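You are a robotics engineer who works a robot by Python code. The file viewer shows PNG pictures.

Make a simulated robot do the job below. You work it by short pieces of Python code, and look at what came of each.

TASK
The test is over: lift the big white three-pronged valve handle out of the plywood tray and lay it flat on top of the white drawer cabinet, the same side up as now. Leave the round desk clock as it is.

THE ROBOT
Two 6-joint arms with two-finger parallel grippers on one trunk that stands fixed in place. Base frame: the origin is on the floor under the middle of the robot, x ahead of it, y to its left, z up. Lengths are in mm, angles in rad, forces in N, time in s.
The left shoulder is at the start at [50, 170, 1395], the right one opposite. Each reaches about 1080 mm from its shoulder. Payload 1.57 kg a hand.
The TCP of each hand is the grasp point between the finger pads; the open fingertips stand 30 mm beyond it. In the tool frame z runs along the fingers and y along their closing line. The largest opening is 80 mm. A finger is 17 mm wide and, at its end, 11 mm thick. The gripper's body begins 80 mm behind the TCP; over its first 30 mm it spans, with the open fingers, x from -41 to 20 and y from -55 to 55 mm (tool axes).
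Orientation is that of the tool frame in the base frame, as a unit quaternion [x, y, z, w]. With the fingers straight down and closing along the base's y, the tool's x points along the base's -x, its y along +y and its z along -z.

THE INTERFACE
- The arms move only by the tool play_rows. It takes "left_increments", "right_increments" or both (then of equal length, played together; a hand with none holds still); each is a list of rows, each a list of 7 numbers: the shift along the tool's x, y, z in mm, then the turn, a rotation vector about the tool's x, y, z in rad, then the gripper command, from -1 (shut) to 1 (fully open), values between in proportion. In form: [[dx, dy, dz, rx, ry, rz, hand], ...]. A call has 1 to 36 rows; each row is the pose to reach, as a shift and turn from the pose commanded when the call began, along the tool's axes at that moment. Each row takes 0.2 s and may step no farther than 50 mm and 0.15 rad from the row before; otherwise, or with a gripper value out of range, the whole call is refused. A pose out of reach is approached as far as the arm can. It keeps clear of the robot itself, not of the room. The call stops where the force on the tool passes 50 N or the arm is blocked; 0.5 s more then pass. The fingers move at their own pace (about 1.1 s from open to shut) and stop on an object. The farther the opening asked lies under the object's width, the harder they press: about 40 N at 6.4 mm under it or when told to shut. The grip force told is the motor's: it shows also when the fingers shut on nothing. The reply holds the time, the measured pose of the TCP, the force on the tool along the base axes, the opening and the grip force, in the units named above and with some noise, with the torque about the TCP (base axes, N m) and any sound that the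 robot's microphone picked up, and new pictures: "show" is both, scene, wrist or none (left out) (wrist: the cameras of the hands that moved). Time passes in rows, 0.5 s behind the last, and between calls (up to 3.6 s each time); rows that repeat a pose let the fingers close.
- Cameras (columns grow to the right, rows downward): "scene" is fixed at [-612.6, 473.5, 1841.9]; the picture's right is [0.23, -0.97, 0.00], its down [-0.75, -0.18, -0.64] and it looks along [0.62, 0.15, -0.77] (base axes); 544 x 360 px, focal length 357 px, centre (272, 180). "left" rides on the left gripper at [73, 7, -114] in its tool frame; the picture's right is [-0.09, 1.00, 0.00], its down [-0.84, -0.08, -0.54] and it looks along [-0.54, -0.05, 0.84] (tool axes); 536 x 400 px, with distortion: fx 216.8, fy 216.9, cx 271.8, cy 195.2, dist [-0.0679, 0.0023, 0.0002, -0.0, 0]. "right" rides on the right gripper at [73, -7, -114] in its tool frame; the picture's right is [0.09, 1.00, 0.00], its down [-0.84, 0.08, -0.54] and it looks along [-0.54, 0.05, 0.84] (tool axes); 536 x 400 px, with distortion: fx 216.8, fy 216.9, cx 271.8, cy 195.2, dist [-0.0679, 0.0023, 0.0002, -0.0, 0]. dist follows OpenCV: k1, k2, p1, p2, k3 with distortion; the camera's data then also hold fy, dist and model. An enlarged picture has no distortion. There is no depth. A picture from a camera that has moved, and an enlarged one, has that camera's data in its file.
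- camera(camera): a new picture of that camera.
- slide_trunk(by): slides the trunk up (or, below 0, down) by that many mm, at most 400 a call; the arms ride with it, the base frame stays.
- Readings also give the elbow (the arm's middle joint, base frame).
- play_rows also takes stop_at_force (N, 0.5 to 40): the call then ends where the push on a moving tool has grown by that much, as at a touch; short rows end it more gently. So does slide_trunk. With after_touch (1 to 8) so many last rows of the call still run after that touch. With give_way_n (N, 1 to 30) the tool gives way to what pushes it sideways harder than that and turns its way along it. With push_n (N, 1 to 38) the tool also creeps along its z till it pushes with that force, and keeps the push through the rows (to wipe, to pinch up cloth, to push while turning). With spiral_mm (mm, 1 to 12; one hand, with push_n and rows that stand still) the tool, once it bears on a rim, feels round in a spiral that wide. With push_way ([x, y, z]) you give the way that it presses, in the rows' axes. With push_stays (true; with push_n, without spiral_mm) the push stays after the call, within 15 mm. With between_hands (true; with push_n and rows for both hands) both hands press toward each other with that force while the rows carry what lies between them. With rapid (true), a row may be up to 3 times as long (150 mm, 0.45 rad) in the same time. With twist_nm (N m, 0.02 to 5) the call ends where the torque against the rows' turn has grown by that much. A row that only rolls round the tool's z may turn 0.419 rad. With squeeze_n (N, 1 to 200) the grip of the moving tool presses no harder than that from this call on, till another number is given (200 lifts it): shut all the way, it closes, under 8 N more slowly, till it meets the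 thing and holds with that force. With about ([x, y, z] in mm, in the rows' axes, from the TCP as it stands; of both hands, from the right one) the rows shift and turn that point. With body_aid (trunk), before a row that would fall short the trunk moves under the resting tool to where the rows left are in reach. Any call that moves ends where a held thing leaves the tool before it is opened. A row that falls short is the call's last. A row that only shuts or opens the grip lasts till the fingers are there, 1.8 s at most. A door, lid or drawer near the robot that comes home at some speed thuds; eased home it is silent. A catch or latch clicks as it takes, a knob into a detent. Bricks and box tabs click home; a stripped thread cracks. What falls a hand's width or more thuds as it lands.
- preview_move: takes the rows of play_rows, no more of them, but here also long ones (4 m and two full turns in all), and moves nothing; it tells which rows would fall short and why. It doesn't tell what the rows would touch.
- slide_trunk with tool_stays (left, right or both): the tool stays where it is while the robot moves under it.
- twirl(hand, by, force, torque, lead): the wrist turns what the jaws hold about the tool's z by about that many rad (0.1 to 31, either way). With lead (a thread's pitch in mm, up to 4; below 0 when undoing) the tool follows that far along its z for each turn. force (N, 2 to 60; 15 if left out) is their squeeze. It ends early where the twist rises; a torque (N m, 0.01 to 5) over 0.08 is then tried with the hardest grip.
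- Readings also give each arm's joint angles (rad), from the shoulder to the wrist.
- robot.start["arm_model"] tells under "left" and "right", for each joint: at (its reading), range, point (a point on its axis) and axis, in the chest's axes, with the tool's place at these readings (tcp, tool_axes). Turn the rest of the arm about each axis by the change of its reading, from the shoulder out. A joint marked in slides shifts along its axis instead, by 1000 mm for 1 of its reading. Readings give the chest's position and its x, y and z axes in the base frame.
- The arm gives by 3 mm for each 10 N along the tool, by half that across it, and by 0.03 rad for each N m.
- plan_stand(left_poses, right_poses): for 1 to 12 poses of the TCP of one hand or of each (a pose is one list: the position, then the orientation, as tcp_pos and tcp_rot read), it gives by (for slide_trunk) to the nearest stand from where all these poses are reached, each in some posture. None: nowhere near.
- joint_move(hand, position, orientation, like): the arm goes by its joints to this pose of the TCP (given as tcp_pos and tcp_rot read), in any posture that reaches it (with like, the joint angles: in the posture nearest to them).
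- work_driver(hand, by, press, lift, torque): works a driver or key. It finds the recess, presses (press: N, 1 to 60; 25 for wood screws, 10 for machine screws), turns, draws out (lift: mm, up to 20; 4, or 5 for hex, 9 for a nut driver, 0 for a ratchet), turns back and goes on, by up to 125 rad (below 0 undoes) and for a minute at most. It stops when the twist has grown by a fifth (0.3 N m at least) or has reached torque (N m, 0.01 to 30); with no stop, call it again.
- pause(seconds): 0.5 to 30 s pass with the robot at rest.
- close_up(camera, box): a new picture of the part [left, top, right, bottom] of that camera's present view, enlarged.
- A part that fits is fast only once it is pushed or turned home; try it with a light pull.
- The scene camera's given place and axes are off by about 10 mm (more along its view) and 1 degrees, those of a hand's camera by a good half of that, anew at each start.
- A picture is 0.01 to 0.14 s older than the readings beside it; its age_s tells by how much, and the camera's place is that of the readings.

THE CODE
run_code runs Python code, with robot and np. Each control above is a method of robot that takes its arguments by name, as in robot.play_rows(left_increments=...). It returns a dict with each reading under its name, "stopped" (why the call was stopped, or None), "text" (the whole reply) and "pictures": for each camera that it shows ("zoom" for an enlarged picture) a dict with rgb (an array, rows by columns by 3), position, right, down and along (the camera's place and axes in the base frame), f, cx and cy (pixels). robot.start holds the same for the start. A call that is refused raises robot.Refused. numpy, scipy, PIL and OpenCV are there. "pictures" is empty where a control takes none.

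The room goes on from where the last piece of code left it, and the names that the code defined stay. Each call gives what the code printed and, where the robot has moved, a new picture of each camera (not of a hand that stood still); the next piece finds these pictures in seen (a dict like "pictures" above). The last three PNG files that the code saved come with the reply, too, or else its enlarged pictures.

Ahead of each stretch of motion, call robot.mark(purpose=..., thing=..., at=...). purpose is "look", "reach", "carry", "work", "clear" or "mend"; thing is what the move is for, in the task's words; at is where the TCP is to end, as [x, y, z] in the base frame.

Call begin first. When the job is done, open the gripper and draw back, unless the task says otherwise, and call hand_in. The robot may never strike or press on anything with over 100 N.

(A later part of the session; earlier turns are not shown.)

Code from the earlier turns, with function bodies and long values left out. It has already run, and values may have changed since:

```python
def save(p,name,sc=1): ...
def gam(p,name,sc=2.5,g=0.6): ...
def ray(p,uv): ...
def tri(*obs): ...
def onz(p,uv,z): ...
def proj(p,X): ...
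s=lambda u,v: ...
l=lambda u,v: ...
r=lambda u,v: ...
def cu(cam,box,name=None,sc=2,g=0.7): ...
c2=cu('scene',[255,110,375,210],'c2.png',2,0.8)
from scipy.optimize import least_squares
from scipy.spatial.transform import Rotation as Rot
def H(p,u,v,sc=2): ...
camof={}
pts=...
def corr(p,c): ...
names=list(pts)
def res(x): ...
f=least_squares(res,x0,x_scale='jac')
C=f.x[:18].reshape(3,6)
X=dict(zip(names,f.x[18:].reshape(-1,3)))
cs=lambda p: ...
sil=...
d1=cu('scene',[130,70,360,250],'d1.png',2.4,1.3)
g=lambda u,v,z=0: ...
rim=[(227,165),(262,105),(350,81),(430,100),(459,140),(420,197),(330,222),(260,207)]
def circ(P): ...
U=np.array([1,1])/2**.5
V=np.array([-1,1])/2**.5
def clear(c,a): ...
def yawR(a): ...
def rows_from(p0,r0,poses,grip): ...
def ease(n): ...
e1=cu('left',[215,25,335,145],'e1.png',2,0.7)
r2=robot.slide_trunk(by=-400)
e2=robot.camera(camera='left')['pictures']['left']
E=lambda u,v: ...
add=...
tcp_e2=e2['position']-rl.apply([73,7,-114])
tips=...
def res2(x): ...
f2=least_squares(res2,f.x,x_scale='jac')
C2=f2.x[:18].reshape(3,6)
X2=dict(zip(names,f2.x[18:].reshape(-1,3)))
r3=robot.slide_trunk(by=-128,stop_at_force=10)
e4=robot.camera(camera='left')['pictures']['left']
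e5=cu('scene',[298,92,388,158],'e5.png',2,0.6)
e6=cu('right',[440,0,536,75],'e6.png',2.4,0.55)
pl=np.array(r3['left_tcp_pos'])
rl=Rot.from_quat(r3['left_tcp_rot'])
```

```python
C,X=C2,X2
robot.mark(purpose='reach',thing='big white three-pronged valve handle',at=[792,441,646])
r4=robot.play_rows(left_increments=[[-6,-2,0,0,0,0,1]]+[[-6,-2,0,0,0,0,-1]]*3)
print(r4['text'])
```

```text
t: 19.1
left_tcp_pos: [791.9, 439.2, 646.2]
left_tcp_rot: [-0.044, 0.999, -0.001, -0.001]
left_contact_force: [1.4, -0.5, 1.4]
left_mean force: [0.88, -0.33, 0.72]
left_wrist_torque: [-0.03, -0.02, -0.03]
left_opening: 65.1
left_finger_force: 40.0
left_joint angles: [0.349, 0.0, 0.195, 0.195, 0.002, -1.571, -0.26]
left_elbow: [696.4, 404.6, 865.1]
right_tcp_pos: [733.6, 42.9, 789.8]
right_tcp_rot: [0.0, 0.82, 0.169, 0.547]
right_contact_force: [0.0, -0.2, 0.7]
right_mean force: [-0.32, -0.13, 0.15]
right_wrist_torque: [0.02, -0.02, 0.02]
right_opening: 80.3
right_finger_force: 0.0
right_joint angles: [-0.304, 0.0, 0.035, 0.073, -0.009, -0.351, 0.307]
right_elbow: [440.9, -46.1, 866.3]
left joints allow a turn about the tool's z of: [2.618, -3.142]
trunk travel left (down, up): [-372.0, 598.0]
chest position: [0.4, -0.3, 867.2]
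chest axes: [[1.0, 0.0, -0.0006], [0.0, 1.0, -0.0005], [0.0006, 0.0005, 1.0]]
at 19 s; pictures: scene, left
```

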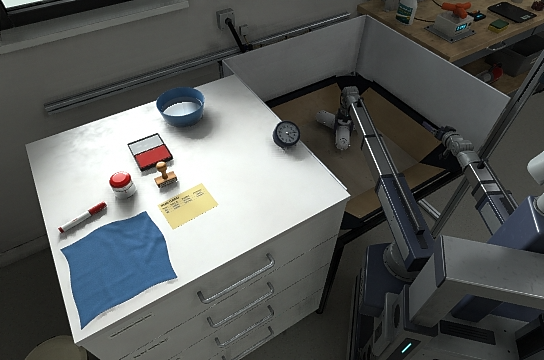

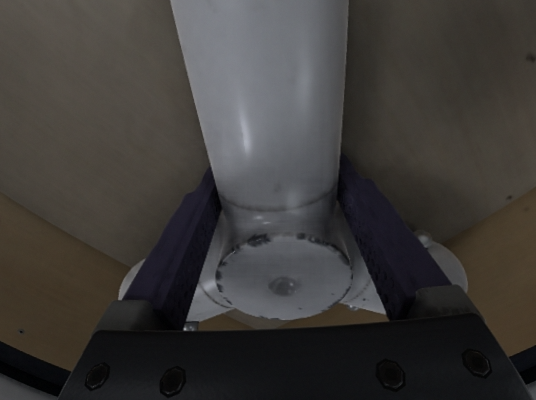

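```python
g0=seen['left']
robot.mark(purpose='carry',thing='big white three-pronged valve handle',at=[190,778,1047])
r5=robot.slide_trunk(by=140)
print(r5['text'])
g1=robot.camera(camera='left')['pictures']['left']
both=np.concatenate([g0['rgb'],g1['rgb']],1)
gam({'rgb':both},'cmp.png',1.4,0.7)
```

```text
t: 21.3
left_tcp_pos: [792.3, 440.1, 785.5]
left_tcp_rot: [-0.045, 0.999, -0.001, -0.001]
left_contact_force: [-0.4, -0.1, -3.7]
left_wrist_torque: [-0.02, 0.12, 0.0]
left_opening: 65.1
left_finger_force: 40.1
left_joint angles: [0.349, 0.0, 0.195, 0.195, 0.0, -1.573, -0.26]
left_elbow: [699.6, 405.1, 1007.2]
right_tcp_pos: [733.3, 42.5, 930.5]
right_tcp_rot: [0.0, 0.82, 0.169, 0.547]
right_contact_force: [0.1, -0.4, 0.0]
right_wrist_torque: [-0.01, 0.01, 0.0]
right_opening: 80.3
right_finger_force: 0.0
right_joint angles: [-0.302, 0.0, 0.035, 0.073, -0.007, -0.351, 0.305]
right_elbow: [440.4, -50.7, 1005.5]
trunk travel left (down, up): [-512.0, 458.0]
chest position: [0.8, 1.9, 1007.0]
chest axes: [[1.0, 0.0, -0.0009], [0.0, 1.0, -0.0008], [0.0009, 0.0008, 1.0]]
at 21 s; pictures: scene, right, left, cmp.png
```

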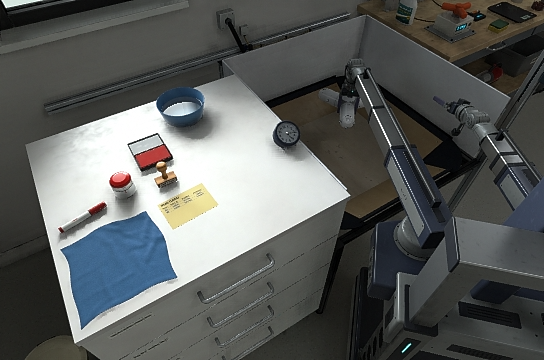

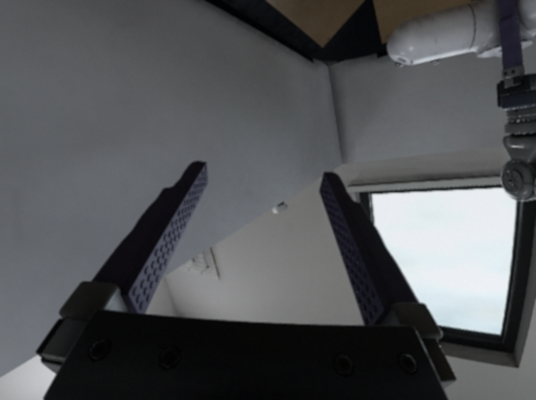

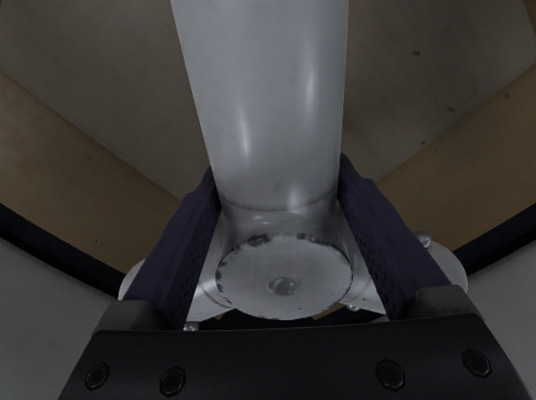

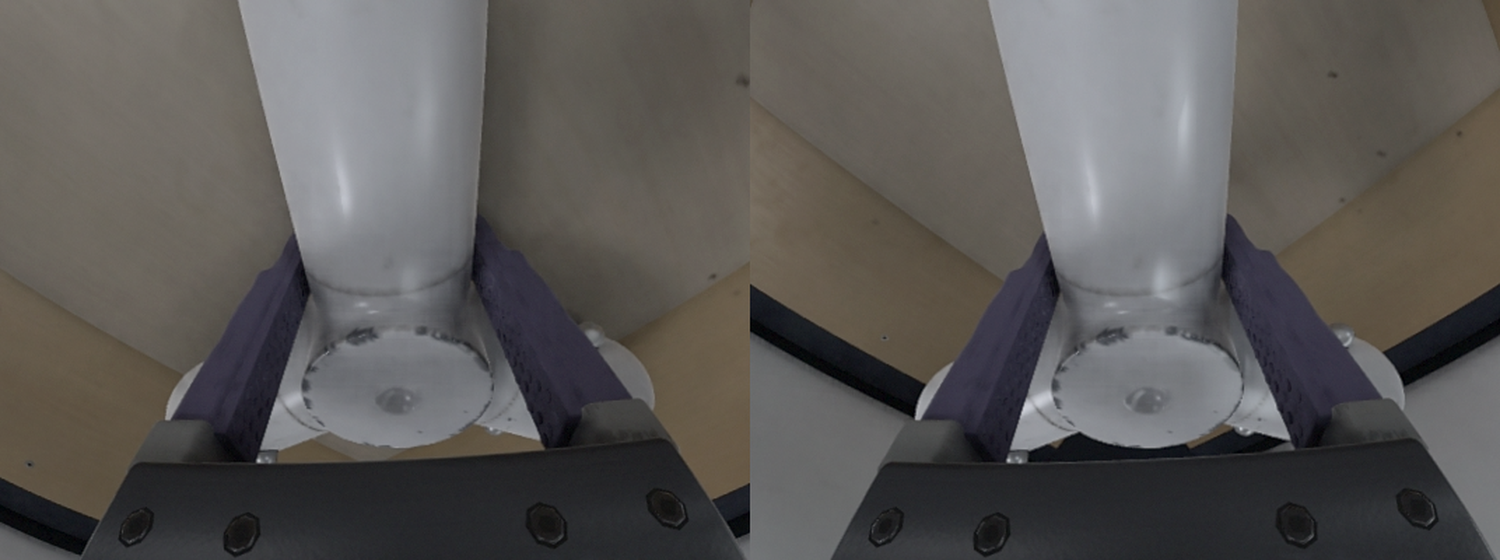

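```python
r6=robot.slide_trunk(by=400)
print(r6['text'])
ZC=X['cabfar'][2];D=cs(d1)
bc,br=circ([g(*q,65) for q in rim]);print('bowl',bc,br,circ([g(*q,3) for q in [(278,253),(305,268),(345,273),(395,263),(435,238)]]))
f1_,f2_=onz(cs(c2),np.array([321,290])/2,ZC),onz(cs(c2),np.array([408,256])/2,ZC)
print('clock feet',f1_,f2_)
for h in (90,100,110,120): print('clock top',h,onz(cs(c2),np.array([335,76])/2,ZC+h))
for h in (45,55,65): print('clock mid',h,onz(cs(c2),np.array([338,176])/2,ZC+h))
clock=onz(cs(c2),np.array([338,176])/2,ZC+52)[:2]
obs=[(bc,br),(clock,56)]+[(g(*q),0) for q in [(444,543),(485,595),(526,648),(470,678),(415,708),(311,428),(240,310),(275,370),(332,530)]]
out=[]
for u in range(660,800,5):
    for v in range(360,470,5):
        c=u*U+v*V
        for a in range(200,250,3): out.append((clear(c,np.radians(a)),u,v,a,*c))
out.sort(reverse=True);out=np.array(out);print(out[:8].round())
```

```text
t: 26.2
left_tcp_pos: [792.7, 441.1, 1186.4]
left_tcp_rot: [-0.045, 0.999, -0.001, -0.001]
left_contact_force: [-0.4, -0.5, -3.1]
left_wrist_torque: [0.0, 0.15, -0.02]
left_opening: 65.1
left_finger_force: 39.7
left_joint angles: [0.349, 0.0, 0.195, 0.195, 0.002, -1.573, -0.26]
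left_elbow: [696.3, 408.7, 1402.5]
right_tcp_pos: [733.7, 42.6, 1331.6]
right_tcp_rot: [0.0, 0.821, 0.168, 0.546]
right_contact_force: [0.0, 0.3, -0.1]
right_wrist_torque: [0.01, -0.01, -0.01]
right_opening: 80.3
right_finger_force: 0.0
right_joint angles: [-0.302, 0.0, 0.035, 0.075, -0.007, -0.354, 0.307]
right_elbow: [440.4, -49.2, 1408.2]
trunk travel left (down, up): [-912.0, 58.0]
chest position: [1.1, 0.3, 1407.4]
chest axes: [[1.0, 0.0, -0.0009], [0.0, 1.0, -0.0008], [0.0009, 0.0008, 1.0]]
bowl [ 326.114 1033.391] 85.15267167692821 (array([ 328.237, 1035.051]), np.float64(70.98489597336656))
clock feet [ 231.9  633.7 1000.7] [ 263.7  598.4 1000.7]
clock top 90 [ 278.3  639.6 1090.7]
clock top 100 [ 266.5  637.4 1100.7]
clock top 110 [ 254.8  635.2 1110.7]
clock top 120 [ 243.1  633.1 1120.7]
clock mid 45 [ 262.   633.3 1045.7]
clock mid 55 [ 251.1  631.4 1055.7]
clock mid 65 [ 240.2  629.4 1065.7]
[[ 53. 715. 425. 221. 205. 806.]
 [ 53. 720. 425. 221. 209. 810.]
 [ 52. 715. 430. 218. 202. 810.]
 [ 52. 710. 425. 221. 202. 803.]
 [ 52. 730. 420. 227. 219. 813.]
 [ 52. 675. 430. 239. 173. 781.]
 [ 51. 725. 420. 227. 216. 810.]
 [ 51. 720. 420. 224. 212. 806.]]
at 26 s; pictures: scene, right, left
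```

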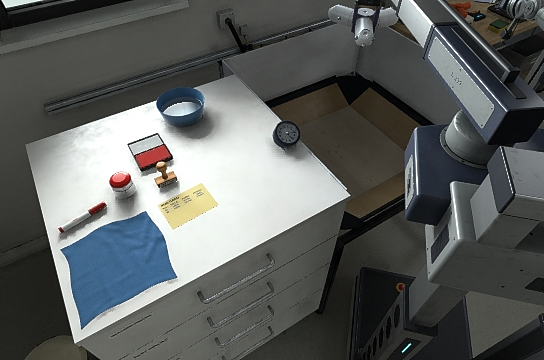

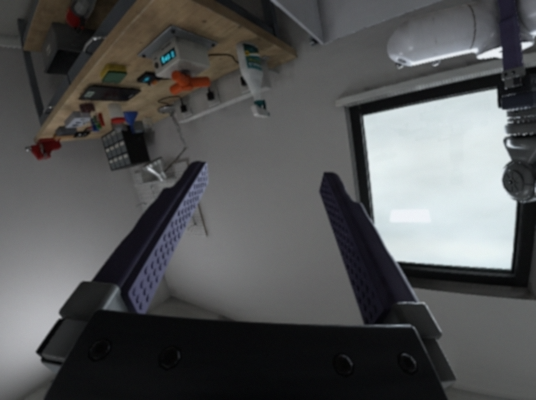

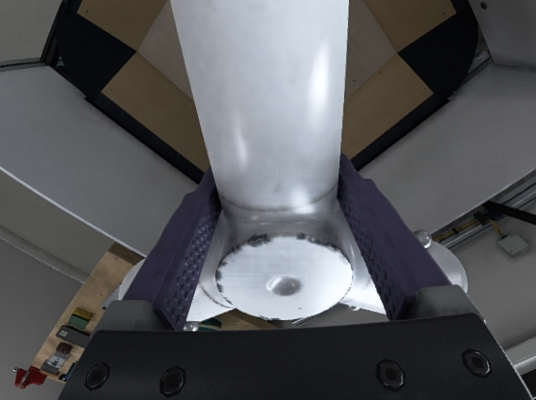

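```python
p0=np.array([792.4,440.5,1186.4]);a0=np.radians(5.2);r0_=yawR(a0)
a1_=np.radians(42);hub=np.array([207,808.])
p1=np.r_[hub-36*np.array([np.cos(a1_),np.sin(a1_)]),p0[2]];pc=np.array([570,850,p0[2]])
path=[((1-t)**2*p0+2*t*(1-t)*pc+t*t*p1,yawR(a0+(a1_-a0)*t),a0+(a1_-a0)*t) for t in ease(28)]
def dclock(P,a):
    c=P[:2]+36*np.array([np.cos(a),np.sin(a)]);m=1e9
    for k in range(3):
        d=-np.array([np.cos(a+k*2*np.pi/3),np.sin(a+k*2*np.pi/3)]);t=np.clip((clock-c)@d,0,125);m=min(m,np.linalg.norm(clock-c-t*d)-56-36)
    return m
print('plan clearance to clock',min(dclock(P,a) for P,_,a in path),'max step',np.linalg.norm(np.diff([q[0] for q in path],axis=0),axis=1).max())
rows=rows_from(p0,r0_,[q[:2] for q in path],-1)
pv=robot.preview_move(left_increments=rows)['text'];print(pv)
if 'every row is in reach' in pv:
    robot.mark(purpose='carry',thing='big white three-pronged valve handle',at=[float(p1[0]),float(p1[1]),1047])
    r7=robot.play_rows(left_increments=rows);print(r7['text'])
    h1=cu('scene',[130,30,360,220],'h1.png',2.4,1.2);camof[id(h1)]=0
```

```text
plan clearance to clock 16.753755794843514 max step 38.18961926955171
left hand would fall short: row 16 (row 16: the arm can't take that pose from this posture; short by 13.0 mm and 0.017 rad; another posture of the arm reaches the last pose; with body_aid the robot looks for a place from which the rows are in reach)
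at 26 s; pictures: scene
```

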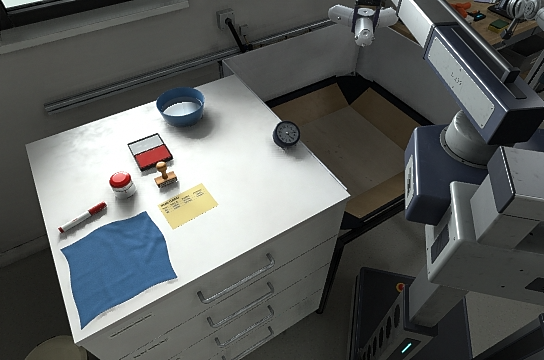

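```python
print(path[14][0],path[15][0],path[16][0])
def mk(n,pc,dz=0):
    pp=p1+[0,0,dz];pc=np.array([*pc,p0[2]+dz/2])
    return [((1-t)**2*p0+2*t*(1-t)*pc+t*t*pp,yawR(a0+(a1_-a0)*t),a0+(a1_-a0)*t) for t in ease(n)]
for n,pc_,dz in [(28,(570,850),0),(26,(570,850),0),(30,(570,850),0),(34,(570,850),0),(28,(570,850),2),(28,(570,850),-2),(28,(590,870),0),(28,(550,860),0)]:
    pa=mk(n,pc_,dz)
    print(n,pc_,dz,robot.preview_move(left_increments=rows_from(p0,r0_,[q[:2] for q in pa],-1))['text'][:170])
```

```text
[ 494.945  748.108 1186.4  ] [ 461.125  762.261 1186.4  ] [ 427.095  773.538 1186.4  ]
28 (570, 850) 0 left hand would fall short: row 16 (row 16: the arm can't take that pose from this posture; short by 13.0 mm and 0.017 rad; another posture of the arm reaches the last po
26 (570, 850) 0 left hand would fall short: row 16 (row 16: the arm can't take that pose from this posture; short by 10.0 mm and 0.017 rad; another posture of the arm reaches the last po
30 (570, 850) 0 every row is in reach
34 (570, 850) 0 every row is in reach
28 (570, 850) 2 left hand would fall short: row 14, 15, 16, 17, 18, 19, 20, 21, 22, 23, 24, 25, 26, 27, 28 (row 14: the arm can't take that pose from this posture; short by 10.0 mm and 0
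28 (570, 850) -2 every row is in reach
28 (590, 870) 0 left hand would fall short: row 16 (row 16: the arm can't take that pose from this posture; short by 13.0 mm and 0.017 rad; another posture of the arm reaches the last po
28 (550, 860) 0 left hand would fall short: row 16 (row 16: the arm can't take that pose from this posture; short by 12.0 mm and 0.017 rad; another posture of the arm reaches the last po
at 26 s; pictures: scene
```

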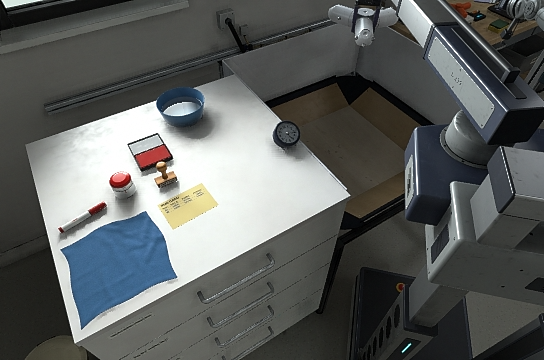

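```python
pa=mk(30,(570,850),-1)
rows=rows_from(p0,r0_,[q[:2] for q in pa],-1)
pv=robot.preview_move(left_increments=rows)['text'];print(pv)
if 'every row is in reach' in pv:
    robot.mark(purpose='carry',thing='big white three-pronged valve handle',at=[float(p1[0]),float(p1[1]),1047])
    r7=robot.play_rows(left_increments=rows);print(r7['text'])
    h1=cu('scene',[130,30,360,220],'h1.png',2.4,1.2);camof[id(h1)]=0
```

```text
every row is in reach
t: 32.6
left_tcp_pos: [180.2, 782.6, 1186.1]
left_tcp_rot: [-0.36, 0.933, -0.001, 0.0]
left_contact_force: [-0.2, -0.3, -4.3]
left_wrist_torque: [-0.08, 0.09, -0.01]
left_opening: 65.1
left_finger_force: 39.8
left_joint angles: [1.36, 0.0, 0.113, 0.112, -0.002, -1.571, -0.623]
left_elbow: [159.6, 685.3, 1407.3]
right_tcp_pos: [732.9, 44.7, 1331.0]
right_tcp_rot: [-0.001, 0.82, 0.169, 0.546]
right_contact_force: [0.4, 0.7, -0.8]
right_wrist_torque: [0.05, 0.01, -0.03]
right_opening: 80.3
right_finger_force: 0.1
right_joint angles: [-0.304, 0.0, 0.035, 0.073, -0.009, -0.353, 0.307]
right_elbow: [442.9, -48.2, 1405.8]
left joints allow a turn about the tool's z of: [2.269, -3.491]
trunk travel left (down, up): [-912.0, 58.0]
chest position: [0.5, 1.4, 1407.8]
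chest axes: [[1.0, 0.0, 0.0], [0.0, 1.0, -0.0014], [0.0, 0.0014, 1.0]]
at 33 s; pictures: scene, left, h1.png
```

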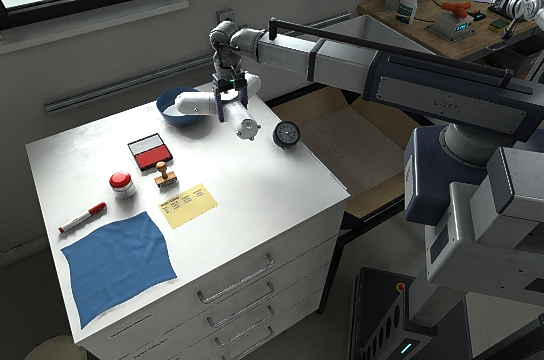

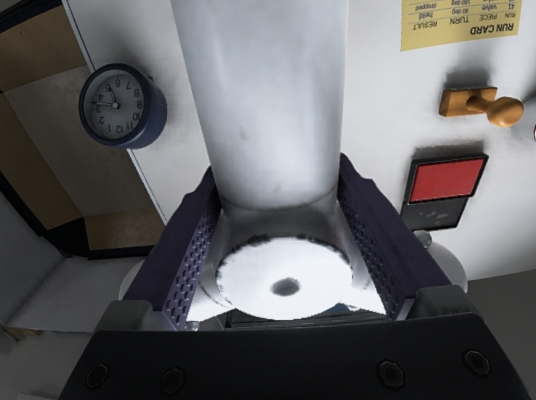

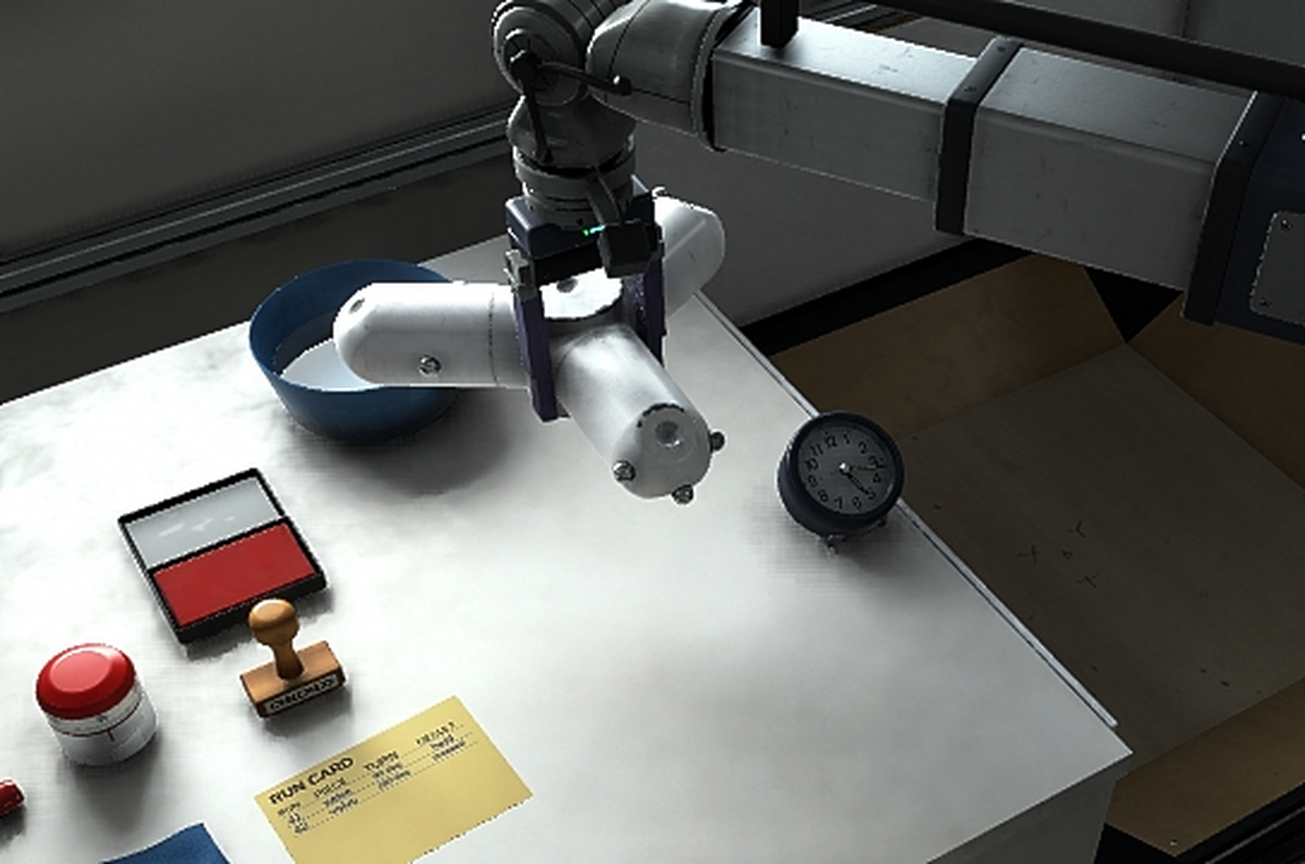

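```python
w=seen['left'];camof[id(w)]=1;W=cs(w);Hh=cs(h1)
k=lambda u,v:(Hh,(u/2.4,v/2.4))
print('clock centre',tri((W,(116,105)),k(845,467)))
print('card corner',tri((W,(401,51)),k(456,696)))
print('pad corner',tri((W,(414,158)),k(325,577)))
print('stamp',tri((W,(507,111)),k(274,620)))
print('dA',onz(Hh,np.array([668,433])/2.4,1186.1+15),'dB',onz(Hh,np.array([357,305])/2.4,1186.1+18),'cap',onz(Hh,np.array([569,284])/2.4,1186.1+34.8))
```

```text
clock centre (array([ 264.4,  631.7, 1050.8]), [0.9, 0.9])
card corner (array([ 32.6, 853.4, 999.9]), [0.6, 0.6])
pad corner (array([ 104.5,  975. , 1012.4]), [3.0, 3.0])
stamp (array([  12.7,  960. , 1070.3]), [0.2, 0.2])
dA [ 105.6  712.5 1201.1] dB [ 177.3  943.4 1204.1] cap [ 209.1  807.  1220.9]
at 33 s; pictures: none, as the robot has not moved
```

```python
r8=robot.slide_trunk(by=-120)
print(r8['stopped'],r8['left_tcp_pos'],r8['left_contact_force'],r8['left_wrist_torque'])
if r8['stopped'] is None and r8['left_contact_force'][2]<-1.5:
    r9=robot.slide_trunk(by=-23,stop_at_force=4)
    print(r9['text'])
h2=cu('scene',[170,70,320,190],'h2.png',2.2,1.2);camof[id(h2)]=0
```

```text
None [180.7, 782.5, 1066.1] [-0.5, 0.6, -5.5] [-0.08, 0.13, 0.02]
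t: 36.6
left_tcp_pos: [180.4, 784.4, 1046.9]
left_tcp_rot: [-0.36, 0.933, -0.001, 0.0]
left_contact_force: [0.4, 0.5, -3.4]
left_wrist_torque: [-0.08, 0.09, -0.01]
left_opening: 65.1
left_finger_force: 40.0
left_joint angles: [1.36, 0.0, 0.113, 0.113, -0.002, -1.571, -0.623]
left_elbow: [158.9, 686.5, 1270.7]
right_tcp_pos: [732.0, 45.2, 1192.2]
right_tcp_rot: [-0.001, 0.821, 0.168, 0.546]
right_contact_force: [0.3, -0.3, 0.2]
right_wrist_torque: [-0.02, 0.01, 0.02]
right_opening: 80.3
right_finger_force: 0.1
right_joint angles: [-0.304, 0.0, 0.035, 0.073, -0.009, -0.354, 0.307]
right_elbow: [441.2, -49.1, 1269.8]
trunk travel left (down, up): [-773.0, 197.0]
chest position: [-0.6, 2.3, 1267.8]
chest axes: [[1.0, 0.0, 0.0], [0.0, 1.0, -0.0018], [0.0, 0.0018, 1.0]]
stopped: the force on the tool changed by as much as was asked; the commanded pose is now the measured one
at 37 s; pictures: scene, right, left, h2.png
```

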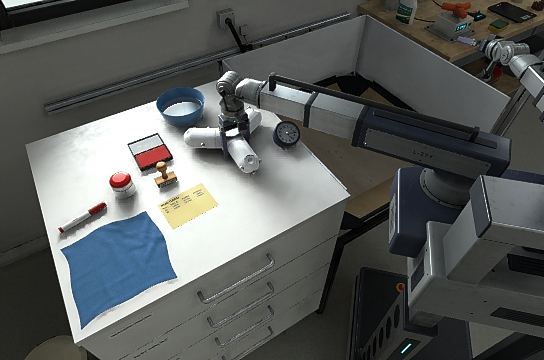

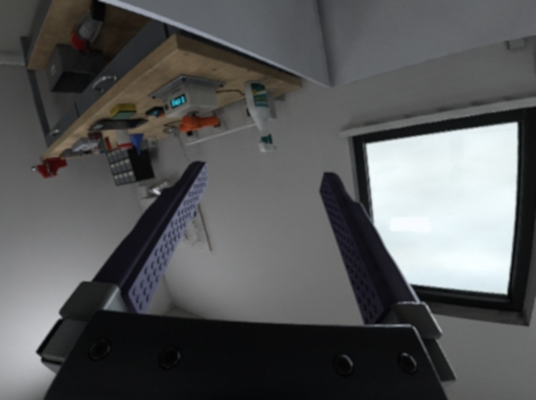

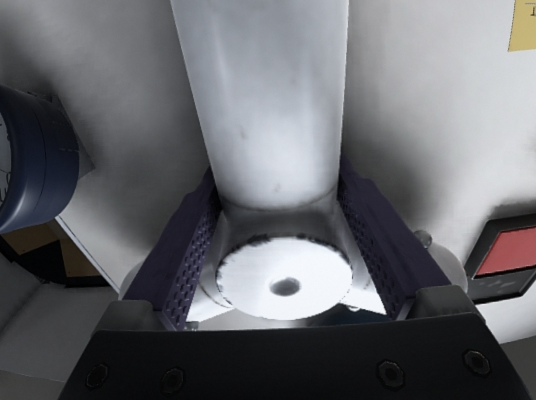

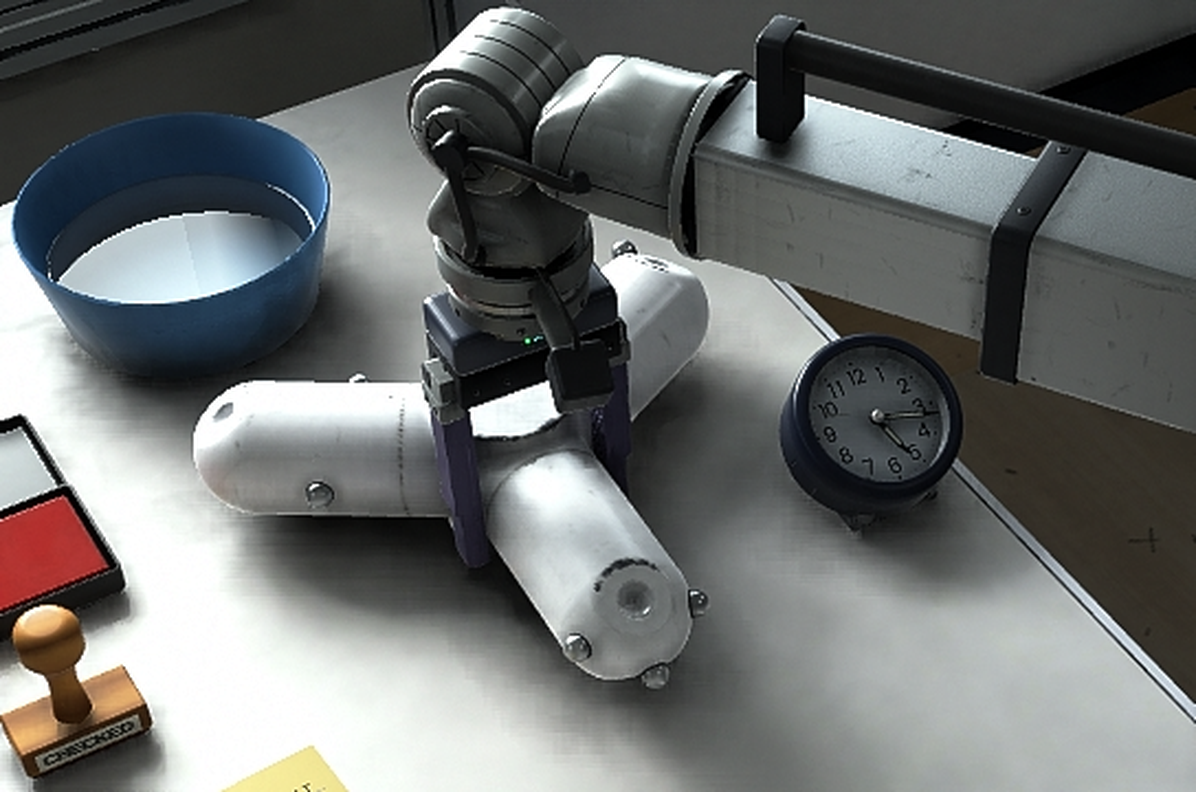

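```python
robot.mark(purpose='clear',thing='big white three-pronged valve handle',at=[180,784,1217])
r10=robot.play_rows(left_increments=[[0,0,0,0,0,0,1]])
print(r10['text'])
if r10['left_opening']>77:
    r11=robot.slide_trunk(by=170);print(r11['text'])
h3=cu('scene',[130,70,360,250],'h3.png',2.4,1.3);camof[id(h3)]=0
```

```text
t: 37.6
left_tcp_pos: [181.1, 781.8, 1046.5]
left_tcp_rot: [-0.36, 0.933, -0.001, -0.001]
left_contact_force: [-0.4, 0.0, 0.5]
left_mean force: [0.02, -0.33, -1.1]
left_wrist_torque: [-0.01, -0.02, 0.0]
left_opening: 79.9
left_finger_force: 0.1
left_joint angles: [1.36, 0.0, 0.113, 0.113, -0.002, -1.573, -0.623]
left_elbow: [159.1, 682.2, 1267.9]
right_tcp_pos: [732.0, 44.7, 1192.3]
right_tcp_rot: [-0.002, 0.819, 0.169, 0.548]
right_contact_force: [-0.7, -0.1, -0.1]
right_mean force: [-0.12, -0.12, -0.14]
right_wrist_torque: [-0.03, 0.0, 0.01]
right_opening: 80.3
right_finger_force: 0.0
right_joint angles: [-0.304, 0.0, 0.035, 0.073, -0.009, -0.351, 0.309]
right_elbow: [440.4, -48.1, 1268.2]
left joints allow a turn about the tool's z of: [2.269, -3.491]
trunk travel left (down, up): [-773.0, 197.0]
chest position: [0.1, 1.5, 1266.6]
chest axes: [[1.0, 0.0, 0.0001], [0.0, 1.0, -0.0011], [-0.0001, 0.0011, 1.0]]
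t: 40.0
left_tcp_pos: [181.1, 782.0, 1215.3]
left_tcp_rot: [-0.36, 0.933, -0.001, -0.001]
left_contact_force: [-0.2, -1.4, 0.5]
left_wrist_torque: [0.01, -0.01, 0.01]
left_opening: 79.9
left_finger_force: 0.1
left_joint angles: [1.36, 0.0, 0.113, 0.113, -0.002, -1.573, -0.623]
left_elbow: [159.0, 684.8, 1437.4]
right_tcp_pos: [731.7, 43.5, 1361.2]
right_tcp_rot: [-0.001, 0.819, 0.169, 0.548]
right_contact_force: [0.7, -0.1, 0.1]
right_wrist_torque: [-0.03, 0.01, -0.03]
right_opening: 80.3
right_finger_force: 0.1
right_joint angles: [-0.302, 0.0, 0.035, 0.073, -0.007, -0.349, 0.305]
right_elbow: [439.6, -48.0, 1436.7]
trunk travel left (down, up): [-943.0, 27.0]
chest position: [0.1, 1.1, 1436.3]
chest axes: [[1.0, 0.0, 0.0001], [0.0, 1.0, -0.0011], [-0.0001, 0.0011, 1.0]]
at 40 s; pictures: scene, right, left, h3.png
```

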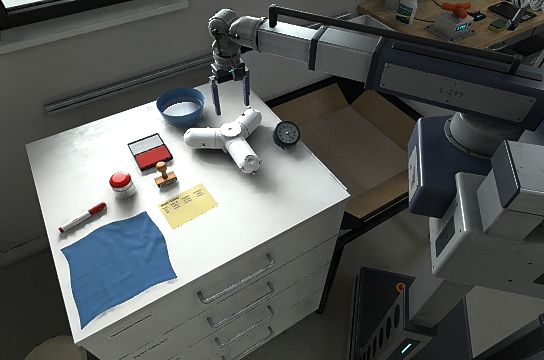

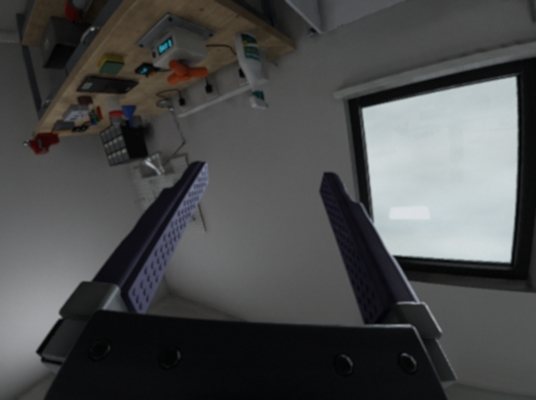

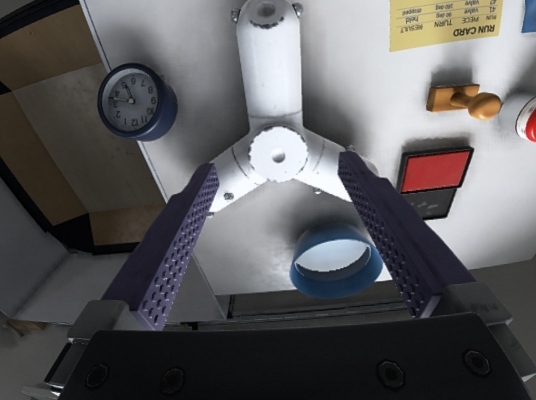

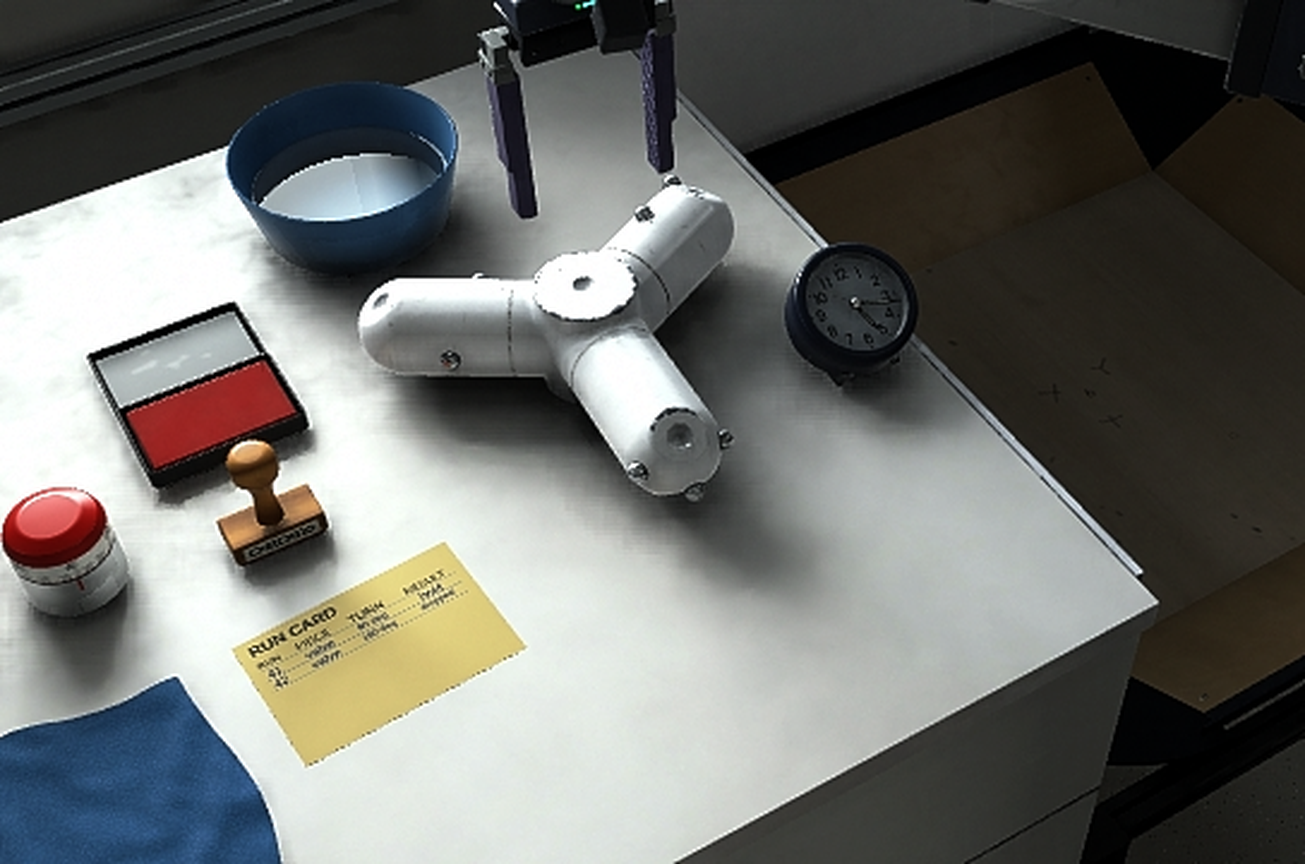

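```python
w=seen['left'];camof[id(w)]=1;W=cs(w);Hh=cs(h3)
for n,a,b in [('cap',(279,157),(582,283)),('dA',(265,10),(679,435)),('bC1',(228,196),(644,213)),('bB2',(316.5,190.5),(479,279))]:
    P,e_=tri((W,a),k(*b));print(n,P,e_,'height now',round(P[2]-1000,1),'in tray',round(X[n][2]-600,1))
```

```text
cap [ 206.3  808.5 1082.1] [0.8, 0.8] height now 82.1 in tray 80.8
dA [ 102.9  712.2 1063. ] [0.1, 0.1] height now 63.0 in tray 61.4
bC1 [ 293.3  790.7 1075.9] [0.5, 0.5] height now 75.9 in tray 73.5
bB2 [ 222.1  890.4 1055.6] [0.3, 0.3] height now 55.6 in tray 54.5
at 40 s; pictures: none, as the robot has not moved
```

Request:
hand_in()

```text
Handed in.
```

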